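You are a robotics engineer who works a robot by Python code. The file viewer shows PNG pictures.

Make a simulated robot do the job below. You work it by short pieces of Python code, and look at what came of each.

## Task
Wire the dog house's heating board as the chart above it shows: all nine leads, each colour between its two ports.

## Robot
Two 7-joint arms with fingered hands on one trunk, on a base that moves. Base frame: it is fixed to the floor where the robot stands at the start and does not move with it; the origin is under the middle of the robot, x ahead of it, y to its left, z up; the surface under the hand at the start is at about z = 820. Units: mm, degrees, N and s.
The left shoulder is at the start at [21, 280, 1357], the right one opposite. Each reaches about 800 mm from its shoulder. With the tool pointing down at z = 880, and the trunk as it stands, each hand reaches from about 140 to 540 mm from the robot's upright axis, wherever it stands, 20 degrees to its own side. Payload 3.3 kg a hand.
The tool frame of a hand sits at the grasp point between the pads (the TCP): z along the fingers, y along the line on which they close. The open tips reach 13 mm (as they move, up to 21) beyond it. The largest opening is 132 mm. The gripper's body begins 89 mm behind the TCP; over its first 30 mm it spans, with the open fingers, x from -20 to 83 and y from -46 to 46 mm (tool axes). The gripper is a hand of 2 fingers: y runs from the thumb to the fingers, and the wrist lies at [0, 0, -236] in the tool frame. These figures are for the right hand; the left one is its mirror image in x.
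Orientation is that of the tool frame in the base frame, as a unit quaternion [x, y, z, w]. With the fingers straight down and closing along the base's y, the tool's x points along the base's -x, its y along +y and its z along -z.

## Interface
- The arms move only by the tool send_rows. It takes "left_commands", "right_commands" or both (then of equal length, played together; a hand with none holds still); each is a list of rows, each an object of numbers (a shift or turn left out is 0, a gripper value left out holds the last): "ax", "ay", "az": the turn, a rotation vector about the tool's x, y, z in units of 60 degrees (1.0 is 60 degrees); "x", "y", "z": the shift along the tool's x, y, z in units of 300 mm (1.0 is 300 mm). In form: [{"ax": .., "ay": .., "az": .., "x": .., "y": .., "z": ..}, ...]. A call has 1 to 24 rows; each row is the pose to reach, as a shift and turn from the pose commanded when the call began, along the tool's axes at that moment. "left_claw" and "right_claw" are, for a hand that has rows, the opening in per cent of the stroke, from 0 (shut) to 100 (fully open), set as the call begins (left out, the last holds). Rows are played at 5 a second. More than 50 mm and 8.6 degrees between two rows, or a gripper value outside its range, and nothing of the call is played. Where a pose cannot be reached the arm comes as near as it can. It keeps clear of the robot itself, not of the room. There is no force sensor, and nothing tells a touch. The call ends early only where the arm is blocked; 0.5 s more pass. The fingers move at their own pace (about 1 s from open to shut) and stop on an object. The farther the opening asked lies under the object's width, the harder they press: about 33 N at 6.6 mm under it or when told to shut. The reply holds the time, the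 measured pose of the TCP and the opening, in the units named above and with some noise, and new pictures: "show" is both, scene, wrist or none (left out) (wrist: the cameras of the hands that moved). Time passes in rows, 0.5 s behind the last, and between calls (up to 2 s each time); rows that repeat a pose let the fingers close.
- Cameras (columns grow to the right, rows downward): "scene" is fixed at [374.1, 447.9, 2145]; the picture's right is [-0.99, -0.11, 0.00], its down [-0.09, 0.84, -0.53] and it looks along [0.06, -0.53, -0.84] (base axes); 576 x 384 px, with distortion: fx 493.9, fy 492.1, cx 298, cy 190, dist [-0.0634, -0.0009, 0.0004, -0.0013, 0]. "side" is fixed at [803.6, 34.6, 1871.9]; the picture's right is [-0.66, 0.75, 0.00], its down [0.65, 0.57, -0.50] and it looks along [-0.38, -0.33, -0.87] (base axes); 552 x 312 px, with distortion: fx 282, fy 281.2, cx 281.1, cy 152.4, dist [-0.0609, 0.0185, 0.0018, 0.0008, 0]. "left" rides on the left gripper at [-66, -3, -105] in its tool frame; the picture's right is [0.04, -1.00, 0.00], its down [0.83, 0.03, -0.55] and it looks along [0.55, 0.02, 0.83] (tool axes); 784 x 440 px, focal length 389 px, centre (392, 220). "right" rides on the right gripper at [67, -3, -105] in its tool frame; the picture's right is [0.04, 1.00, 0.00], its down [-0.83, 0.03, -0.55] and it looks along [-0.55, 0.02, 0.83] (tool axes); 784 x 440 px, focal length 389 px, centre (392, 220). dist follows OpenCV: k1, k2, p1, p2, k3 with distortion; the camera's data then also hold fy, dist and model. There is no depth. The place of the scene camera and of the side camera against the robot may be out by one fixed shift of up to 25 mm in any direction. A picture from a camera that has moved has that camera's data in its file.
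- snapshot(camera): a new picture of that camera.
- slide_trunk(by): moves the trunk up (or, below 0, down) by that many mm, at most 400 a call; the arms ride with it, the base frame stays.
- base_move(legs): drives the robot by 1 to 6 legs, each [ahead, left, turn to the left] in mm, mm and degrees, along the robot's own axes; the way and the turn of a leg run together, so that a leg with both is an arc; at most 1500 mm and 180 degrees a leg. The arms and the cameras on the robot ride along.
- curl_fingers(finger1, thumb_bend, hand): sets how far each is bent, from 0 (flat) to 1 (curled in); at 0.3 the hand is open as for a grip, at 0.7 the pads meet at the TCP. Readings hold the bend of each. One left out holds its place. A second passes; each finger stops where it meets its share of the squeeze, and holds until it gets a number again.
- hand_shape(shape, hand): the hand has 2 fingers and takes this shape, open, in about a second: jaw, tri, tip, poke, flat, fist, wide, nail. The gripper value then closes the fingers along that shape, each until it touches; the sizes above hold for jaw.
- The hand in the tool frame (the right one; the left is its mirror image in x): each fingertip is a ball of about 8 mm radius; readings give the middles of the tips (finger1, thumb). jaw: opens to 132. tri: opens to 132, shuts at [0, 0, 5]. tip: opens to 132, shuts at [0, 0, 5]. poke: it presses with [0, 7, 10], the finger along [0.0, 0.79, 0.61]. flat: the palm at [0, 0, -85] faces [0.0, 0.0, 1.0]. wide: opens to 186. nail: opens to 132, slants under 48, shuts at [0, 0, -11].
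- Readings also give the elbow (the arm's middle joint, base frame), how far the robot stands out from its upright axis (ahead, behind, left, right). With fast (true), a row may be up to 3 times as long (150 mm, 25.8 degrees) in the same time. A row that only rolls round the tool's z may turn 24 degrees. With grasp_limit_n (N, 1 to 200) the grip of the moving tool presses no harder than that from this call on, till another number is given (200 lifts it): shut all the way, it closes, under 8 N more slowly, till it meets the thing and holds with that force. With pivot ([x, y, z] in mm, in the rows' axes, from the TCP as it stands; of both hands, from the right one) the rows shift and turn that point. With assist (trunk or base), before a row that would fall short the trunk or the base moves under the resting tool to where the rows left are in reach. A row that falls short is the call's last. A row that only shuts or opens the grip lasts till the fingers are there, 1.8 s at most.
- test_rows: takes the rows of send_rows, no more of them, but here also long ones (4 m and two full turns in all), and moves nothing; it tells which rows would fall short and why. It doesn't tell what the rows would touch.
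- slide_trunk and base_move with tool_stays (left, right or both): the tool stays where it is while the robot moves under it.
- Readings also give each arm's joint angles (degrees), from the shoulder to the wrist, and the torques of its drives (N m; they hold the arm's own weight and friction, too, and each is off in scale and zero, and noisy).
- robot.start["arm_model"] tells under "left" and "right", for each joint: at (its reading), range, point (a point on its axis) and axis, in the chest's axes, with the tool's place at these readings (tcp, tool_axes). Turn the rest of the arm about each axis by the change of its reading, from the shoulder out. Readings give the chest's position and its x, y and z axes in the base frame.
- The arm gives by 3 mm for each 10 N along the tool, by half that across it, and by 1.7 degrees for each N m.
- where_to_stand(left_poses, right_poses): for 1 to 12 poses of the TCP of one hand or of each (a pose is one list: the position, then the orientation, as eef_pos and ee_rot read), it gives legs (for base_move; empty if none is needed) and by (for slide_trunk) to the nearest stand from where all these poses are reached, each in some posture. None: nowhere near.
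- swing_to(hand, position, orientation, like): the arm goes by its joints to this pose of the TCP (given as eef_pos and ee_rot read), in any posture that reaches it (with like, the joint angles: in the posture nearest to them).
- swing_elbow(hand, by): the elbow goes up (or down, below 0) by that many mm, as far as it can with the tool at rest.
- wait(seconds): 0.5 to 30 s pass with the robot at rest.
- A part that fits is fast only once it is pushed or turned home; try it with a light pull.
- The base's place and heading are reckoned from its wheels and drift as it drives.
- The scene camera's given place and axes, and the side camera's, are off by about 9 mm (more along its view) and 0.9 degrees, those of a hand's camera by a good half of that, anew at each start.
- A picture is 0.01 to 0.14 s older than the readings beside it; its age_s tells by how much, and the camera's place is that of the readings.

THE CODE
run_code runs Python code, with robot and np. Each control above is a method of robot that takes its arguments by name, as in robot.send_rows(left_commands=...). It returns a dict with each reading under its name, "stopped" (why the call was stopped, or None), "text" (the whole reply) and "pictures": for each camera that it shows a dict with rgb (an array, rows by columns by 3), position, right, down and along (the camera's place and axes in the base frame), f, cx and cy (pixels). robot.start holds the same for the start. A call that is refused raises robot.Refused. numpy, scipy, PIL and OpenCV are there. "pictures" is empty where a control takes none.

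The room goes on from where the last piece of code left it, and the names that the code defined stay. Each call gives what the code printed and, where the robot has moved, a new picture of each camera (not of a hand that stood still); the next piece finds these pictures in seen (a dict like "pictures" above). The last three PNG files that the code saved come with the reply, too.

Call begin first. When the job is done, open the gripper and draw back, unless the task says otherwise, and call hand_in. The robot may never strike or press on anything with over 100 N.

Request:
begin()

```text
The code runs in /workdir/runs/start0.
clock: 0.0
left_eef_pos: [283.2, -27.9, 1185.2]
left_ee_rot: [0.0, 1.0, 0.0, 0.0]
left_width: 132.1
left_shape: jaw
left_bend: [0.3, 0.3]
left_fingertips: [[-0.3, 73.7, 4.9], [0.9, -74.8, 4.4]]
left_joint angles: [118.6, -12.9, -89.2, 89.9, -83.7, 27.5, -75.4]
left_joint torques: [7.48, 3.29, 5.47, -1.94, -0.18, -0.02, -0.04]
left_elbow: [263.3, 187.6, 1487.7]
right_eef_pos: [315.9, -353.7, 1149.2]
right_ee_rot: [0.001, 1.0, 0.0, -0.001]
right_width: 132.1
right_shape: jaw
right_bend: [0.3, 0.3]
right_fingertips: [[0.3, 73.6, 5.1], [0.7, -74.1, 5.4]]
right_joint angles: [-37.2, 132.4, 41.9, 125.0, -67.2, 23.8, 67.7]
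right_joint torques: [9.34, 5.1, 4.24, -2.18, 0.01, 0.02, 0.02]
right_elbow: [166.2, -482.9, 1512.3]
trunk travel left (down, up): [-638.0, 123.0]
robot x, y, heading: [-3.3, -0.1, 0.1]
stands out: [374.0, 280.0, 336.0, 562.0]
chest position: [2.5, -5.5, 1358.3]
chest axes: [[1.0, 0.0, -0.0042], [0.0, 1.0, 0.0046], [0.0042, -0.0046, 1.0]]
at 0 s; pictures: scene, right, left, side
```

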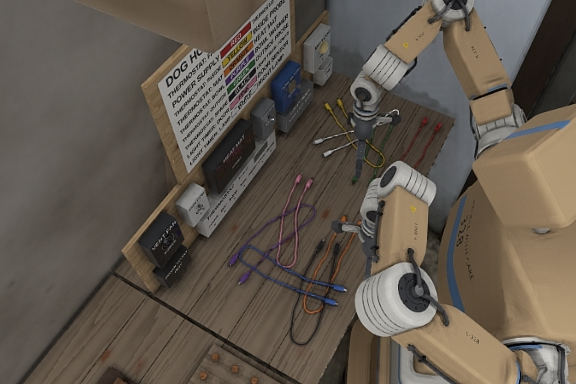

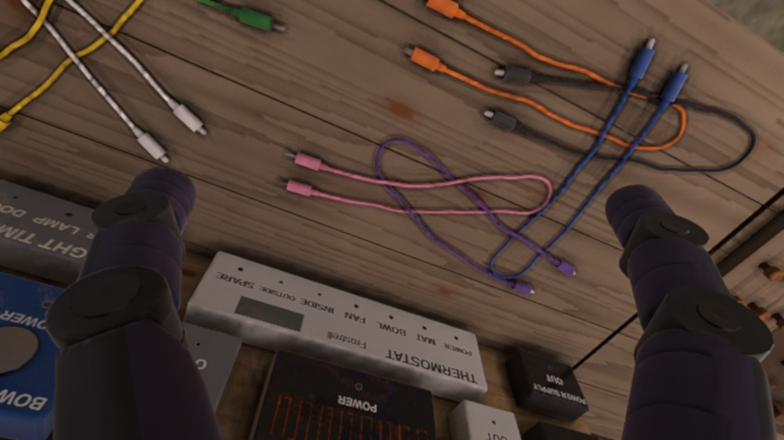

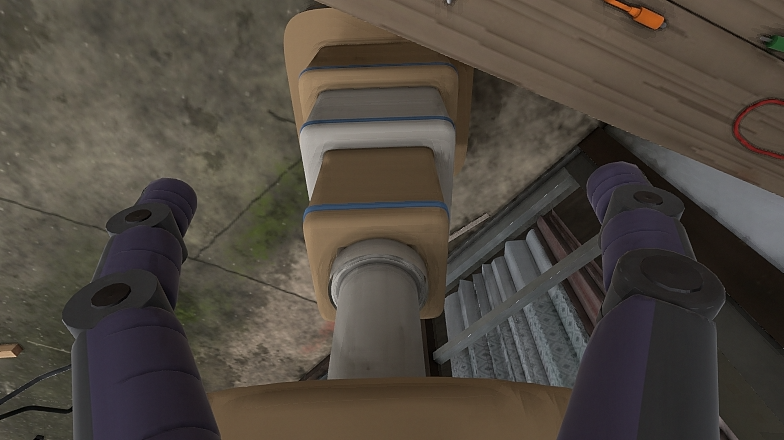

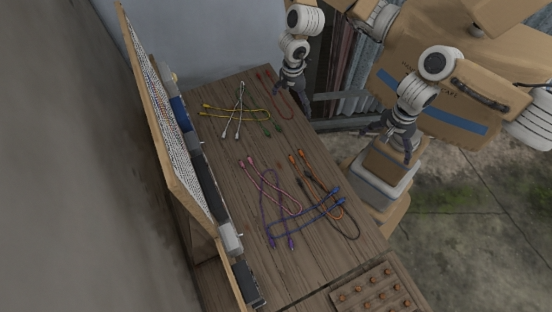

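```python
import numpy as np, cv2, json
from PIL import Image
s=robot.start
for k,v in s.items():
    if k in('pictures','text'): continue
    print(k,v)
for k,p in s['pictures'].items():
    print(k,{a:(b if a!='rgb' else b.shape) for a,b in p.items()})
im=Image.fromarray(s['pictures']['scene']['rgb']); im.resize((576*3,384*3),Image.LANCZOS).save('scene_big.png')
im=Image.fromarray(s['pictures']['side']['rgb']); im.resize((552*3,312*3),Image.LANCZOS).save('side_big.png')
print([m for m in dir(robot) if not m.startswith('_')])
```

```text
stopped None
clock 0.0
left_eef_pos [283.2, -27.9, 1185.2]
left_ee_rot [0.0, 1.0, 0.0, 0.0]
left_width 132.1
left_shape jaw
left_bend [0.3, 0.3]
left_fingertips [[-0.3, 73.7, 4.9], [0.9, -74.8, 4.4]]
left_joint angles [118.6, -12.9, -89.2, 89.9, -83.7, 27.5, -75.4]
left_joint torques [7.48, 3.29, 5.47, -1.94, -0.18, -0.02, -0.04]
left_elbow [263.3, 187.6, 1487.7]
right_eef_pos [315.9, -353.7, 1149.2]
right_ee_rot [0.001, 1.0, 0.0, -0.001]
right_width 132.1
right_shape jaw
right_bend [0.3, 0.3]
right_fingertips [[0.3, 73.6, 5.1], [0.7, -74.1, 5.4]]
right_joint angles [-37.2, 132.4, 41.9, 125.0, -67.2, 23.8, 67.7]
right_joint torques [9.34, 5.1, 4.24, -2.18, 0.01, 0.02, 0.02]
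right_elbow [166.2, -482.9, 1512.3]
trunk travel left (down, up) [-638.0, 123.0]
robot x, y, heading [-3.3, -0.1, 0.1]
stands out [374.0, 280.0, 336.0, 562.0]
chest position [2.5, -5.5, 1358.3]
chest axes [[1.0, 0.0, -0.0042], [0.0, 1.0, 0.0046], [0.0042, -0.0046, 1.0]]
arm_model {'left': {'at': [118.61, -12.89, -89.17, 89.86, -83.68, 27.55, -75.39], 'range': [[-66.0, 170.0], [-23.0, 147.0], [-147.0, 147.0], [2.0, 144.0], [-84.0, 84.0], [-115.0, 115.0], [-172.0, 172.0]], 'point': [[17.7, 220.4, -0.4], [17.7, 286.4, -0.7], [92.4, 267.1, 40.3], [261.0, 194.5, 133.4], [245.5, -4.9, 129.1], [277.5, -13.8, 66.6], [277.8, -14.4, 11.7]], 'axis': [[0.0, -1.0, 0.0046], [-0.4803, 0.004, 0.8771], [-0.855, 0.221, -0.4693], [0.4774, -0.0182, -0.8785], [-0.8555, 0.2186, -0.4695], [0.252, 0.9677, -0.0085], [-0.0056, 0.0102, 0.9999]], 'slides': [False, False, False, False, False, False, False], 'tcp': [278.8, -16.2, -169.7], 'tool_axes': [[-1.0, -0.0004, -0.0056], [-0.0003, 0.9999, -0.0102], [0.0056, -0.0102, -0.9999]]}, 'right': {'at': [-37.17, 132.45, 41.86, 125.01, -67.23, 23.79, 67.73], 'range': [[-66.0, 170.0], [-23.0, 147.0], [-147.0, 147.0], [2.0, 144.0], [-84.0, 84.0], [-115.0, 115.0], [-172.0, 172.0]], 'point': [[17.7, -207.9, 1.6], [17.7, -274.0, 1.9], [53.3, -338.3, 49.2], [161.4, -475.4, 158.0], [283.6, -328.6, 98.7], [310.4, -340.0, 34.1], [310.6, -340.5, -20.9]], 'axis': [[0.0, -1.0, 0.0046], [-0.7979, 0.0028, 0.6028], [0.4068, -0.7355, 0.5419], [-0.2011, 0.5065, 0.8385], [0.8444, -0.3442, 0.4105], [0.3799, 0.925, -0.006], [0.0048, -0.0084, -1.0]], 'slides': [False, False, False, False, False, False, False], 'tcp': [311.5, -342.0, -202.2], 'tool_axes': [[-1.0, 0.0009, -0.0048], [0.0009, 1.0, -0.0084], [0.0048, -0.0084, -1.0]]}}
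scene {'position': array([ 374.1,  447.9, 2145. ]), 'right': array([-0.9943, -0.1069,  0.    ]), 'down': array([-0.0903,  0.8402, -0.5348]), 'along': array([ 0.0572, -0.5317, -0.845 ]), 'f': 493.9, 'cx': 298.0, 'cy': 190.0, 'fy': 492.1, 'dist': array([-0.0634, -0.0009,  0.0004, -0.0013,  0.    ]), 'model': 'radial', 'age_s': 0.086, 'rgb': (384, 576, 3)}
right {'position': array([ 247.9, -354.2, 1253.4]), 'right': array([-3.850e-02,  9.993e-01,  1.000e-04]), 'down': array([0.8339, 0.0321, 0.5511]), 'along': array([ 0.5507,  0.0212, -0.8344]), 'f': 388.6, 'cx': 392.0, 'cy': 220.0, 'age_s': 0.017, 'rgb': (440, 784, 3)}
left {'position': array([ 350. ,  -29.3, 1290.7]), 'right': array([-0.0399, -0.9992,  0.0014]), 'down': array([-0.8316,  0.0339,  0.5544]), 'along': array([-0.554 ,  0.0209, -0.8323]), 'f': 388.6, 'cx': 392.0, 'cy': 220.0, 'age_s': 0.038, 'rgb': (440, 784, 3)}
side {'position': array([ 803.6,   34.6, 1871.9]), 'right': array([-0.6587,  0.7524,  0.    ]), 'down': array([ 0.651 ,  0.57  , -0.5013]), 'along': array([-0.3772, -0.3302, -0.8653]), 'f': 282.0, 'cx': 281.1, 'cy': 152.4, 'fy': 281.2, 'dist': array([-0.0609,  0.0185,  0.0018,  0.0008,  0.    ]), 'model': 'radial', 'age_s': 0.074, 'rgb': (312, 552, 3)}
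['Refused', 'start']
at 0 s; pictures: scene_big.png, side_big.png
```

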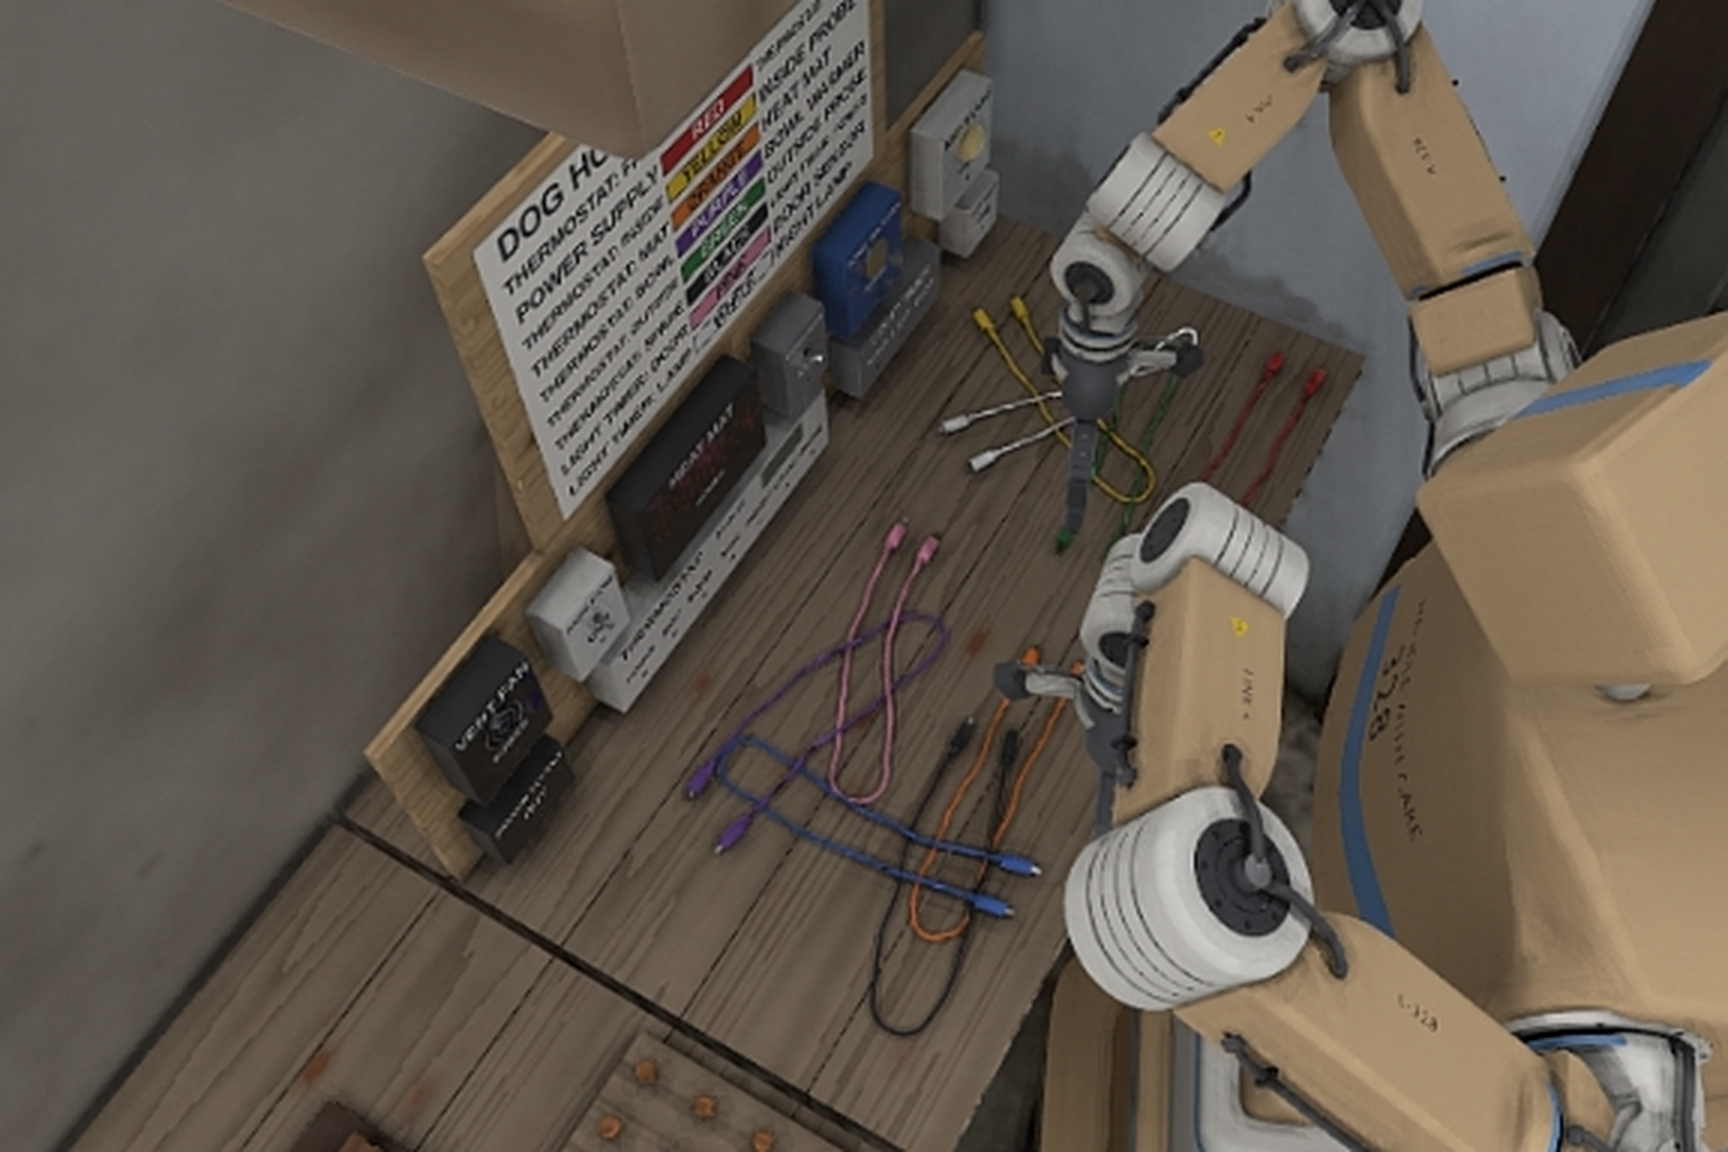

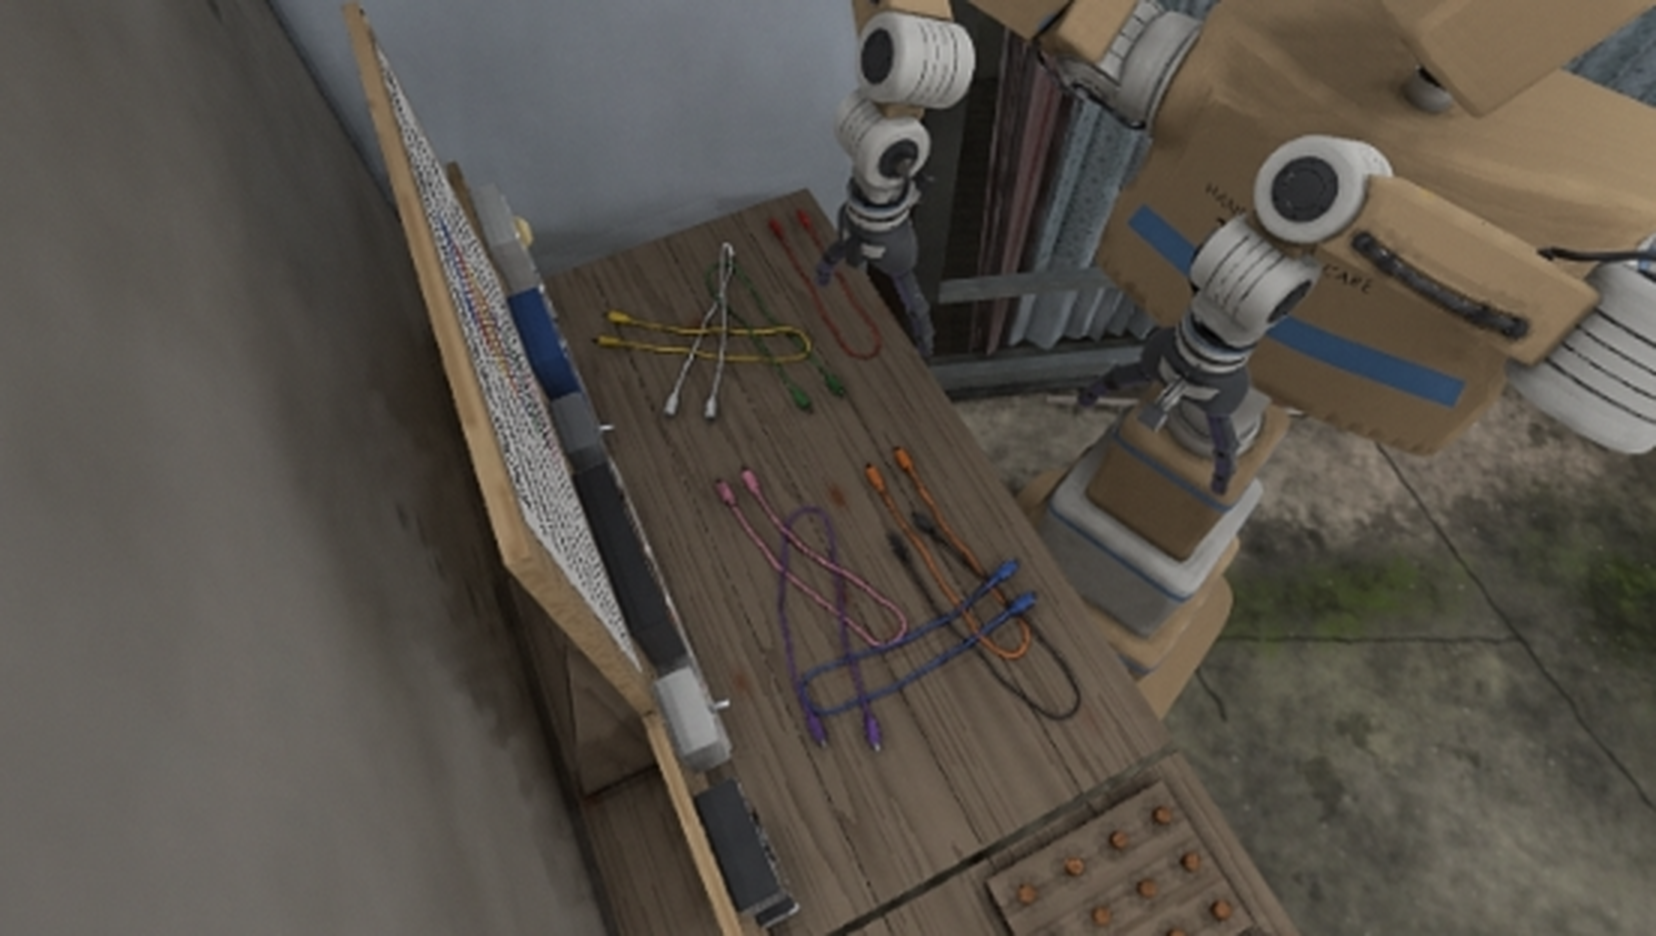

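```python
from scipy.spatial.transform import Rotation as Rot
import time
def ray(p,u,v):
    f=p['f']; fy=p.get('fy',f)
    if 'dist' in p:
        K=np.array([[f,0,p['cx']],[0,fy,p['cy']],[0,0,1]])
        x,y=cv2.undistortPoints(np.array([[[u,v]]],float),K,np.array(p['dist'],float))[0,0]
    else:
        x=(u-p['cx'])/f; y=(v-p['cy'])/fy
    d=x*np.array(p['right'])+y*np.array(p['down'])+np.array(p['along'])
    return np.array(p['position'],float),d/np.linalg.norm(d)
def onz(p,u,v,z=820):
    o,d=ray(p,u,v); return o+d*(z-o[2])/d[2]
def proj(p,P):
    P=np.atleast_2d(np.array(P,float))-np.array(p['position'])
    x=P@np.array(p['right']); y=P@np.array(p['down']); z=P@np.array(p['along'])
    x=x/z; y=y/z
    if 'dist' in p:
        k1,k2,p1,p2,k3=p['dist']; r2=x*x+y*y; g=1+k1*r2+k2*r2**2+k3*r2**3
        x,y=x*g+2*p1*x*y+p2*(r2+2*x*x), y*g+p1*(r2+2*y*y)+2*p2*x*y
    out=np.stack([p['cx']+p['f']*x,p['cy']+p.get('fy',p['f'])*y],1)
    out[z<=0]=-1e4
    return out
def tri(obs):
    A=np.zeros((3,3));b=np.zeros(3); rs=[]
    for p,u,v in obs:
        o,d=ray(p,u,v); M=np.eye(3)-np.outer(d,d); A+=M; b+=M@o; rs.append((o,d))
    X=np.linalg.solve(A,b)
    return X,[round(float(np.linalg.norm(np.cross(X-o,d))),1) for o,d in rs]
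def rect(p,O,eu,ev,w,h,s=1.0):
    # image: col -> O+eu*col/s ; row -> O+ev*row/s
    W=int(w*s);H=int(h*s)
    cc,rr=np.meshgrid(np.arange(W),np.arange(H))
    P=np.array(O)[None]+cc.reshape(-1,1)/s*np.array(eu)[None]+rr.reshape(-1,1)/s*np.array(ev)[None]
    uv=proj(p,P).astype(np.float32).reshape(H,W,2)
    return cv2.remap(p['rgb'],uv[...,0],uv[...,1],cv2.INTER_CUBIC)
def save(a,name,sc=1):
    im=Image.fromarray(a)
    if sc!=1: im=im.resize((int(im.width*sc),int(im.height*sc)),Image.LANCZOS)
    im.save(name)
P0=s['pictures']
def topmap(p,name,x0=-200,x1=900,y0=-1100,y1=400,z=820,sc=0.8):
    a=rect(p,[x1,y1,z],[0,-1,0],[-1,0,0],y1-y0,x1-x0,sc).copy()
    for x in range(int(np.ceil(x0/100))*100,int(x1)+1,100):
        r=int((x1-x)*sc); cv2.line(a,(0,r),(a.shape[1],r),(255,255,255),1); cv2.putText(a,f'x{x}',(2,r-2),0,0.4,(255,255,0),1)
    for y in range(int(np.ceil(y0/100))*100,int(y1)+1,100):
        c=int((y1-y)*sc); cv2.line(a,(c,0),(c,a.shape[0]),(255,255,255),1); cv2.putText(a,f'y{y}',(c+2,12),0,0.4,(255,255,0),1)
    save(a,name)
topmap(P0['scene'],'t1.png');topmap(P0['side'],'t2.png');topmap(P0['right'],'t3.png')
```

```text
at 0 s; pictures: t1.png, t2.png, t3.png
```

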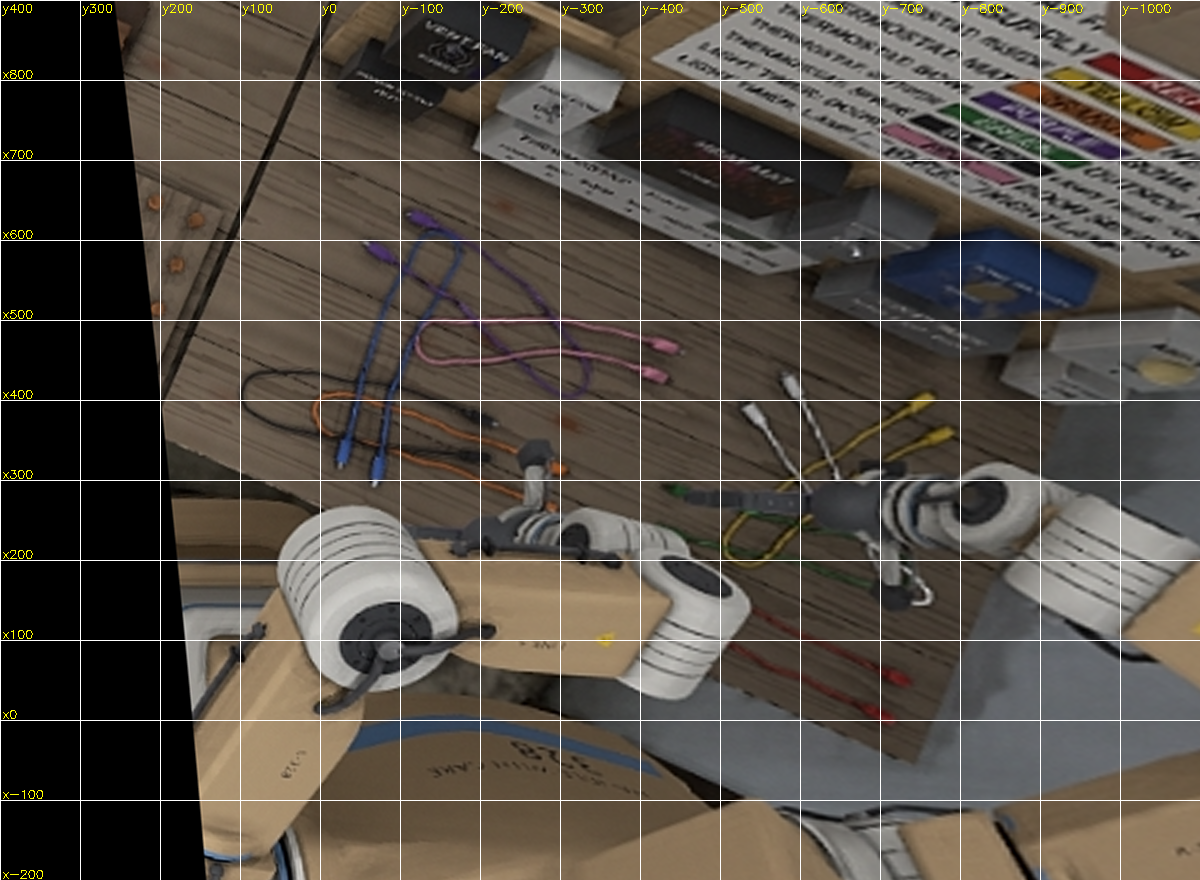

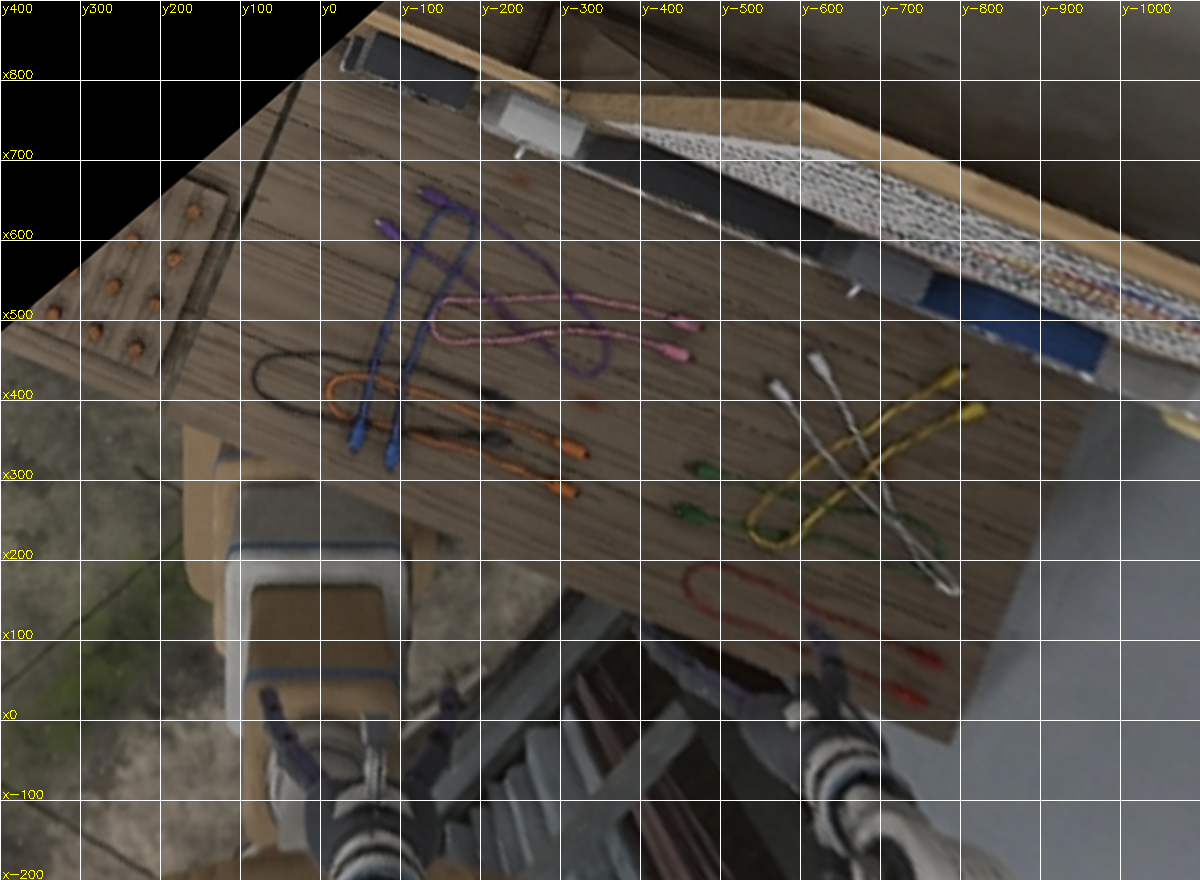

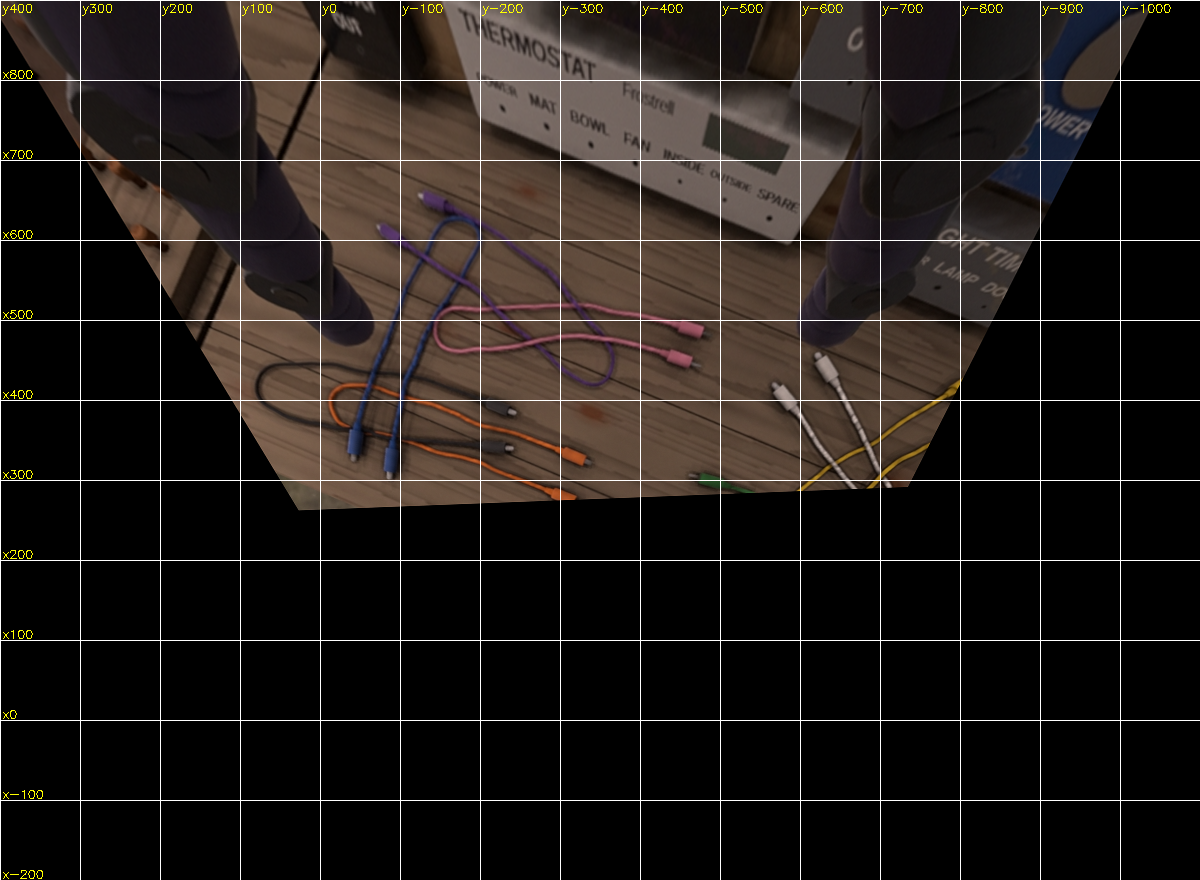

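```python
TH=np.radians(-23.0)
def setframe(th):
    global TH,EA,EB,EZ,RB
    TH=th; EA=np.array([np.cos(TH),np.sin(TH),0]); EB=np.array([-np.sin(TH),np.cos(TH),0]); EZ=np.array([0,0,1.]); RB=np.stack([EA,EB,EZ],1)
setframe(TH)
def W(a,b=None,z=None):
    if b is None: a,b,z=a
    return RB@np.array([a,b,z],float)
def B(P): return RB.T@np.array(P,float)
ST={'r':s}
CMD={h:(np.array(s[h+'_eef_pos']),Rot.from_quat(s[h+'_ee_rot']).as_matrix()) for h in('left','right')}
def meas(h,r=None):
    r=r or ST['r']; return np.array(r[h+'_eef_pos']),Rot.from_quat(r[h+'_ee_rot']).as_matrix()
def ori(h,yaw,tilt,roll=0):
    # yaw: bench-frame heading (deg) of the direction the fingers lean to; tilt from vertical; camera below/behind
    y=np.radians(yaw)+TH; t=np.radians(tilt)
    d=np.array([np.cos(y),np.sin(y),0])
    z=d*np.sin(t)-EZ*np.cos(t); xc=-d*np.cos(t)-EZ*np.sin(t)
    x=xc if h=='right' else -xc
    R=np.stack([x,np.cross(z,x),z],1)
    if roll: R=Rot.from_rotvec(d*np.radians(roll)).as_matrix()@R
    return R
def mkrow(p0,R0,p,R):
    d=R0.T@(p-p0)/300; w=Rot.from_matrix(R0.T@R).as_rotvec(degrees=True)/60
    return dict(x=float(d[0]),y=float(d[1]),z=float(d[2]),ax=float(w[0]),ay=float(w[1]),az=float(w[2]))
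def interp(p0,R0,p1,R1,step=40,astep=7.5):
    w=Rot.from_matrix(R0.T@R1).as_rotvec()
    n=int(max(1,np.ceil(np.linalg.norm(p1-p0)/step),np.ceil(np.degrees(np.linalg.norm(w))/astep)))
    return [(p0+(p1-p0)*i/n,R0@Rot.from_rotvec(w*i/n).as_matrix()) for i in range(1,n+1)]
def test(h,wps):
    p0,R0=CMD[h]
    r=robot.test_rows(**{h+'_commands':[mkrow(p0,R0,p,R) for p,R in wps]})
    return r['text']
print(test('right',[(W(400,-200,1150),ori('right',0,55))]))
print(test('right',[(W(450,-200,1100),ori('right',0,50))]))
q=lambda R:list(Rot.from_matrix(R).as_quat())
for b in (200,0,-200,-400,-650):
    r=robot.where_to_stand(right_poses=[list(W(750,b,860))+q(ori('right',0,35)),list(W(750,b,950))+q(ori('right',0,35))]); print(b,r['text'])
```

```text
right hand would fall short: row 1 (row 1: joint 2, 4 at its end (1 is at the shoulder); short by 22.0 mm and 42.0 degrees; the last pose is in reach with the trunk moved by -300.0 mm; with assist the robot looks for a place from which the rows are in reach)
right fingertips at the last pose, as now bent (base frame): [[321.0, -271.0, 1148.0], [263.0, -408.0, 1148.0]]
right hand would fall short: row 1 (row 1: joint 4 at its end (1 is at the shoulder); short by 33.0 mm and 33.0 degrees; the last pose is in reach with the trunk moved by 100.0 mm; with assist the robot looks for a place from which the rows are in reach)
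right fingertips at the last pose, as now bent (base frame): [[367.0, -291.0, 1098.0], [309.0, -427.0, 1098.0]]
200 legs: [[75.0, 0.0, 0.0], [0.0, 0.0, 30.0]]
by: -200.0
0 legs: [[75.0, 0.0, 0.0], [0.0, 0.0, 15.0]]
by: -100.0
-200 legs: [[75.0, -75.0, 0.0]]
by: -100.0
-400 legs: [[75.0, -75.0, 0.0]]
by: -100.0
-650 legs: [[0.0, -225.0, 0.0]]
by: -200.0
at 0 s; pictures: scene, side
```

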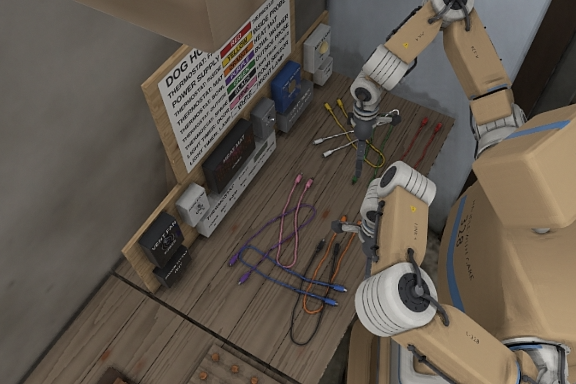

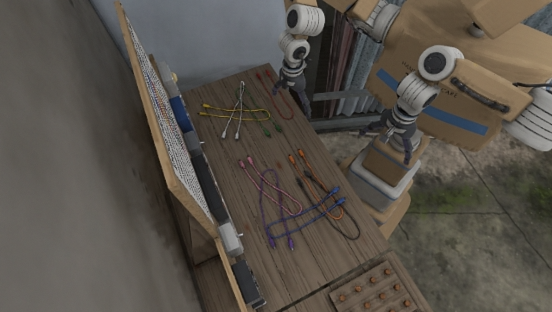

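```python
AM=s['arm_model']
def fk(h,qd,allp=False):
    m=AM[h]; R=np.eye(3); t=np.zeros(3); pts=[];axs=[]
    for i in range(7):
        a=np.array(m['axis'][i]); a=a/np.linalg.norm(a); p=np.array(m['point'][i])
        pts.append(R@p+t); axs.append(R@a)
        Ri=Rot.from_rotvec(a*np.radians(qd[i]-m['at'][i])).as_matrix()
        t=R@(p-Ri@p)+t; R=R@Ri
    P=R@np.array(m['tcp'])+t; T=R@np.array(m['tool_axes']).T
    return (P,T,np.array(pts),np.array(axs)) if allp else (P,T)
def chest(r=None):
    r=r or ST['r']; return np.array(r['chest position']),np.array(r['chest axes']).T
c,Rc=chest()
for h in('left','right'):
    P,T=fk(h,s[h+'_joint angles']); print(c+Rc@P,Rc@T)
for a,z,t in [(520,1130,45),(560,1130,50),(600,1130,55),(560,1100,40),(500,1100,30)]:
    print(a,z,t,test('right',[(W(a,-200,z),ori('right',0,t))]))
```

```text
[ 280.70307027  -20.67159789 1187.11019527] [[-1.00002198e+00  1.94912106e-04  2.27223860e-03]
 [ 1.60800836e-04  9.99951780e-01 -4.65936736e-03]
 [-2.27657592e-03 -4.65718067e-03 -9.99973667e-01]]
[ 313.20907821 -346.26848771 1153.16778357] [[-1.00002039e+00  4.31283892e-04  6.99111638e-04]
 [ 4.89335002e-04  1.00004356e+00 -2.27674497e-03]
 [-6.92606627e-04 -2.28074495e-03 -1.00006336e+00]]
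520 1130 45 every row is in reach
right fingertips at the last pose, as now bent (base frame): [[431.0, -318.0, 1128.0], [373.0, -454.0, 1128.0]]
560 1130 50 every row is in reach
right fingertips at the last pose, as now bent (base frame): [[468.0, -334.0, 1128.0], [410.0, -470.0, 1128.0]]
600 1130 55 every row is in reach
right fingertips at the last pose, as now bent (base frame): [[505.0, -349.0, 1128.0], [447.0, -486.0, 1128.0]]
560 1100 40 every row is in reach
right fingertips at the last pose, as now bent (base frame): [[467.0, -333.0, 1097.0], [410.0, -470.0, 1097.0]]
500 1100 30 every row is in reach
right fingertips at the last pose, as now bent (base frame): [[412.0, -310.0, 1097.0], [354.0, -446.0, 1097.0]]
at 0 s; pictures: scene, side
```

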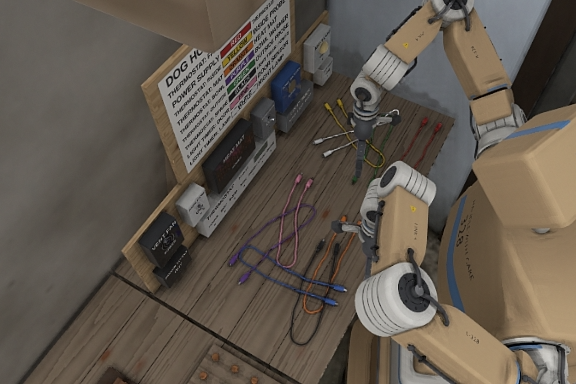

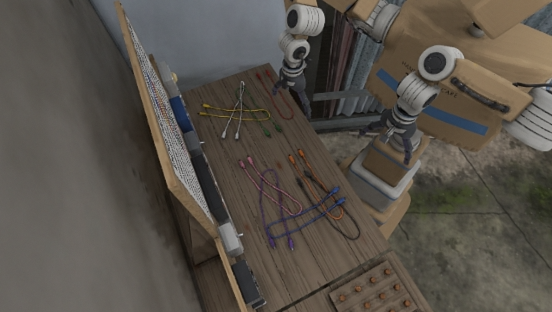

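```python
def upd(r):
    ST['r']=r
    if r.get('stopped'): print('STOPPED:',r['stopped'])
    return r
def resync(h=None):
    for k in ([h] if h else ['left','right']): CMD[k]=meas(k)
def play(h,poses,claw=None,show=None,**kw):
    r=None
    for i in range(0,len(poses),24):
        ch=poses[i:i+24]; p0,R0=CMD[h]
        a={h+'_commands':[mkrow(p0,R0,p,R) for p,R in ch]}
        if claw is not None and i==0: a[h+'_claw']=float(claw)
        if show and i+24>=len(poses): a['show']=show
        a.update(kw)
        r=upd(robot.send_rows(**a))
        CMD[h]=ch[-1]
        pm,Rm=meas(h); e=np.linalg.norm(pm-ch[-1][0]); ea=np.degrees(Rot.from_matrix(Rm.T@ch[-1][1]).magnitude())
        if r.get('stopped') or e>6 or ea>3:
            print('OFF',round(e,1),round(ea,1),r['text'][-600:]); ST['bad']=True
            return r
    return r
def go(h,p,R=None,step=40,astep=7.5,**kw):
    p0,R0=CMD[h]
    if R is None: R=R0
    return play(h,interp(p0,R0,np.array(p,float),R,step,astep),**kw)
def info(h):
    p,R=meas(h); r=ST['r']
    print(h,'abz',B(p).round(1),'cmd',B(CMD[h][0]).round(1),'w',r[h+'_width'],'q',r[h+'_joint angles'],'elbow',B(r[h+'_elbow']).round(0),'t',r['clock'])
def snap(c):
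    r=robot.snapshot(camera=c); return r['pictures'][c]
def up(p,name,sc=2,crop=None):
    a=p['rgb']
    if crop: a=a[crop[1]:crop[3],crop[0]:crop[2]]
    save(np.ascontiguousarray(a[::-1,::-1]),name,sc)
r=go('right',W(560,-200,1130),ori('right',0,52)); print(r['text'])
V={}
V['chart']=snap('right'); up(V['chart'],'a.png')
```

```text
clock: 2.8
left_eef_pos: [283.5, -27.5, 1185.4]
left_ee_rot: [0.0, 1.0, 0.0, -0.001]
left_width: 132.1
left_shape: jaw
left_bend: [0.3, 0.3]
left_fingertips: [[-0.3, 73.7, 4.9], [0.9, -74.8, 4.4]]
left_joint angles: [118.7, -12.9, -89.2, 89.7, -83.8, 27.7, -75.6]
left_joint torques: [7.38, 3.01, 5.47, -1.93, -0.17, -0.03, -0.04]
left_elbow: [265.6, 185.2, 1491.1]
right_eef_pos: [435.9, -399.9, 1131.8]
right_ee_rot: [0.176, 0.882, -0.083, 0.429]
right_width: 132.1
right_shape: jaw
right_bend: [0.3, 0.3]
right_fingertips: [[0.3, 73.6, 5.1], [0.7, -74.1, 5.4]]
right_joint angles: [-54.3, 143.6, 33.7, 137.2, -70.5, -50.4, 119.5]
right_joint torques: [10.99, 3.05, 3.21, -0.88, -0.49, -0.46, 0.08]
right_elbow: [230.7, -438.8, 1479.4]
right joints allow a turn about the tool's z of: [50.0, -290.0]
trunk travel left (down, up): [-638.0, 123.0]
robot x, y, heading: [-3.3, -0.1, 0.1]
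stands out: [481.0, 280.0, 337.0, 520.0]
chest position: [2.7, -5.3, 1358.0]
chest axes: [[1.0, 0.0, -0.0043], [0.0, 1.0, 0.0044], [0.0043, -0.0044, 1.0]]
at 3 s; pictures: scene, right, side, a.png
```

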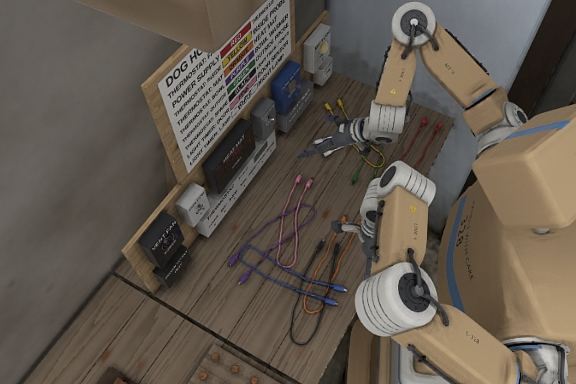

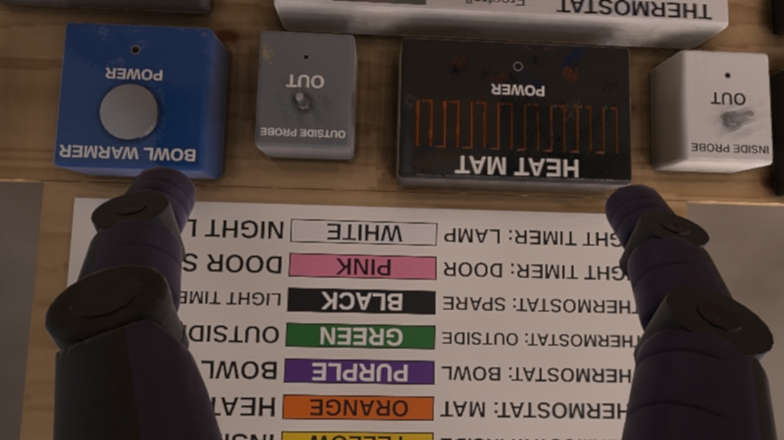

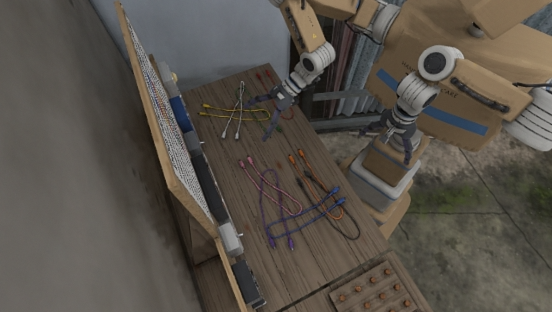

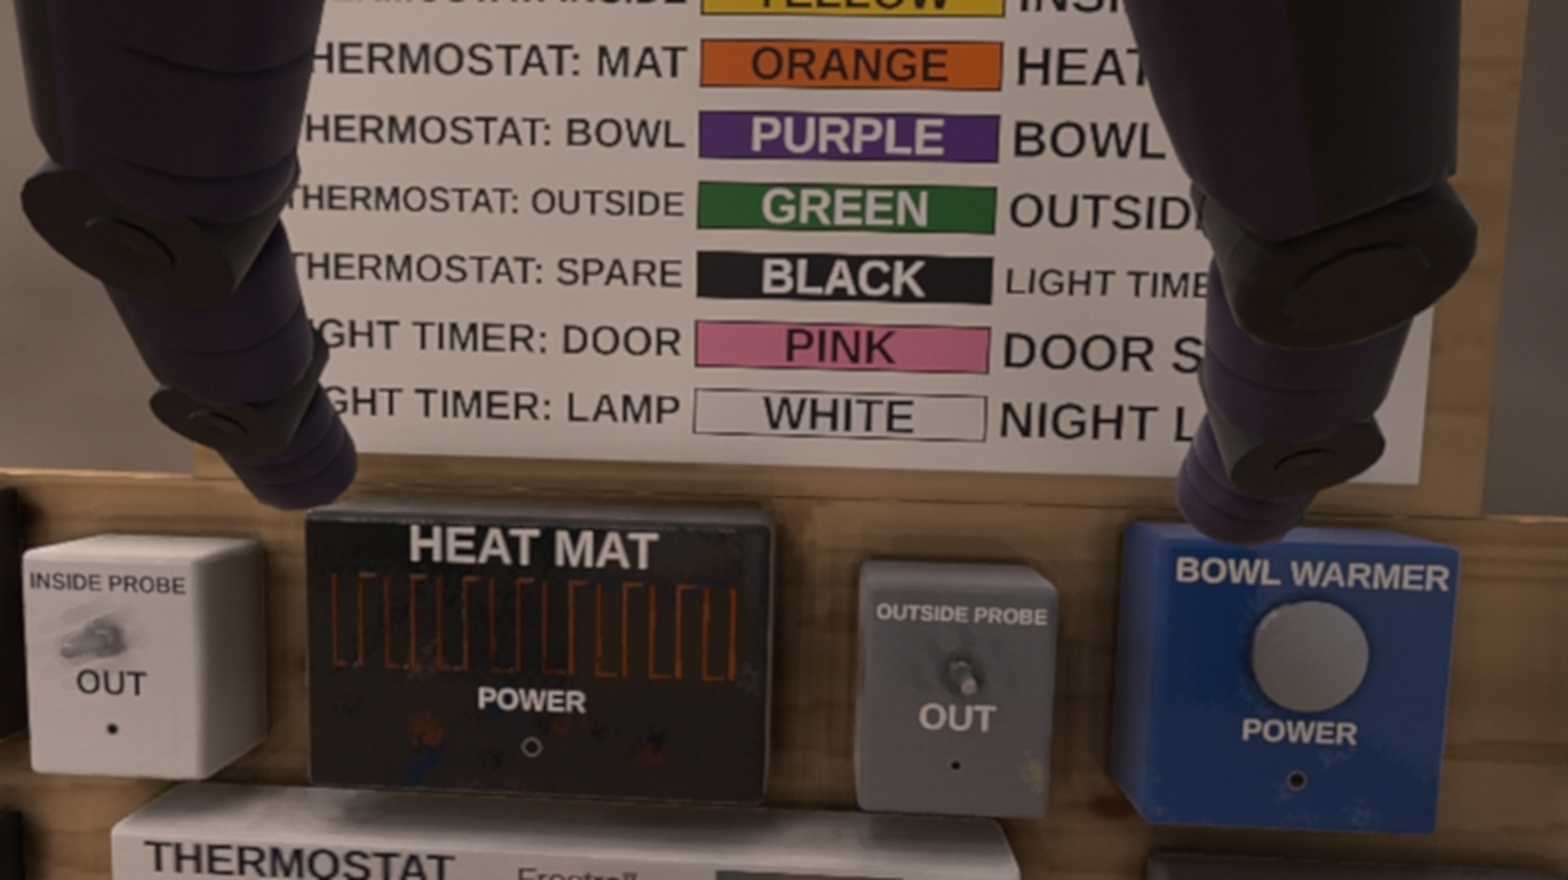

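```python
upd(robot.hand_shape(shape='wide',hand='right'))
wp=(W(610,-200,1150),ori('right',0,72))
t=test('right',[wp]); print(t)
if 'every row' in t:
    go('right',*wp); info('right')
V['chart2']=snap('right'); up(V['chart2'],'a.png')
```

```text
right hand would fall short: row 1 (row 1: joint 2, 5 at its end (1 is at the shoulder); short by 25.0 mm and 11.0 degrees; another posture of the arm reaches the last pose; with assist the robot looks for a place from which the rows are in reach)
right fingertips at the last pose, as now bent (base frame): [[511.0, -321.0, 1155.0], [429.0, -507.0, 1156.0]]
at 4 s; pictures: scene, right, side, a.png
```

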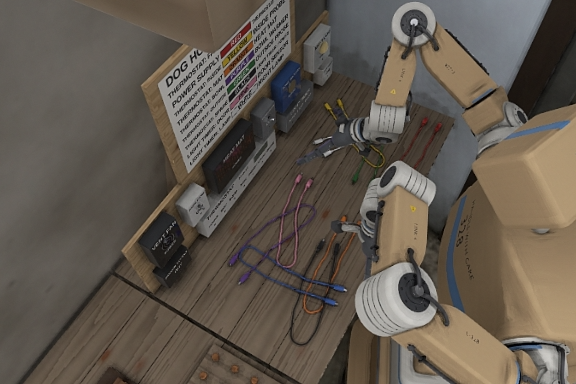

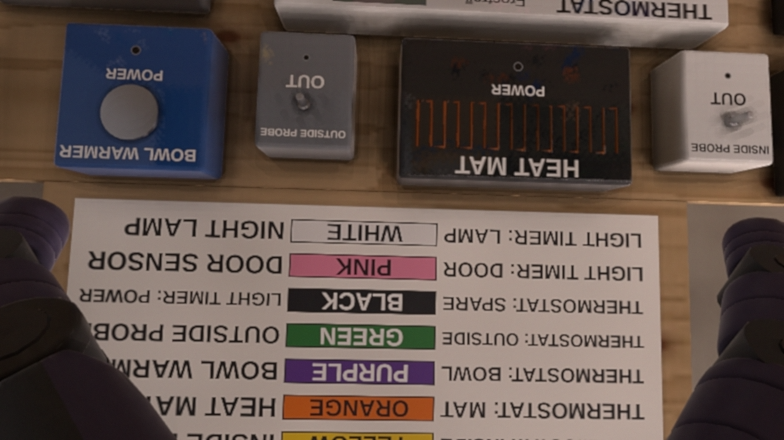

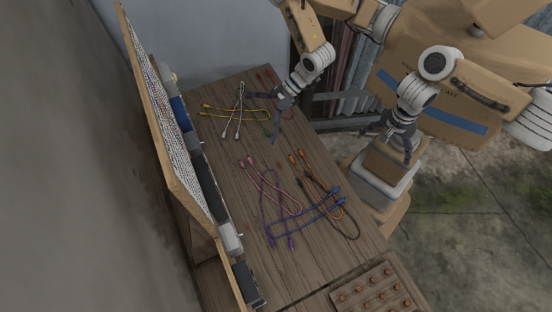

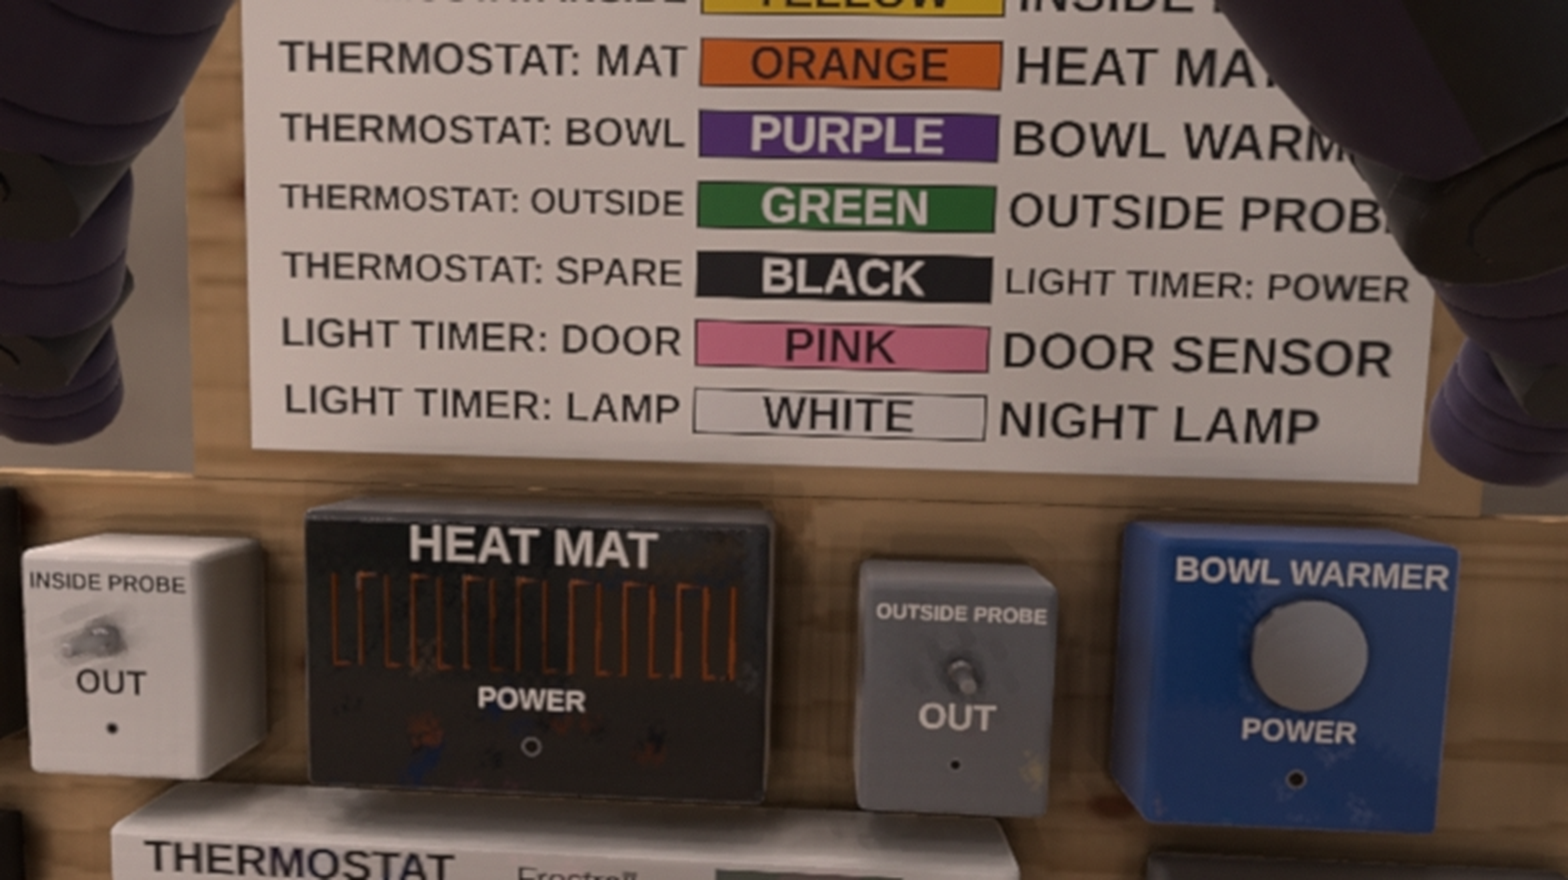

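```python
wp=(W(600,-200,1130),ori('right',0,62))
t=test('right',[wp]); print(t)
if 'every row' in t:
    go('right',*wp); info('right')
upd(robot.slide_trunk(by=80)); resync(); info('right')
V['chart3']=snap('right'); up(V['chart3'],'a.png')
```

```text
every row is in reach
right fingertips at the last pose, as now bent (base frame): [[502.0, -318.0, 1137.0], [421.0, -504.0, 1138.0]]
right abz [ 598.3 -197.3 1132. ] cmd [ 600. -200. 1130.] w 186.1 q [-61.8, 147.9, 30.8, 129.5, -73.0, -63.2, 125.5] elbow [ 400. -291. 1456.] t 4.7
right abz [ 599.5 -197.6 1209.6] cmd [ 599.5 -197.6 1209.6] w 186.1 q [-62.5, 146.8, 31.3, 128.8, -71.9, -63.7, 123.1] elbow [ 401. -291. 1535.] t 6.2
at 6 s; pictures: scene, right, left, side, a.png
```

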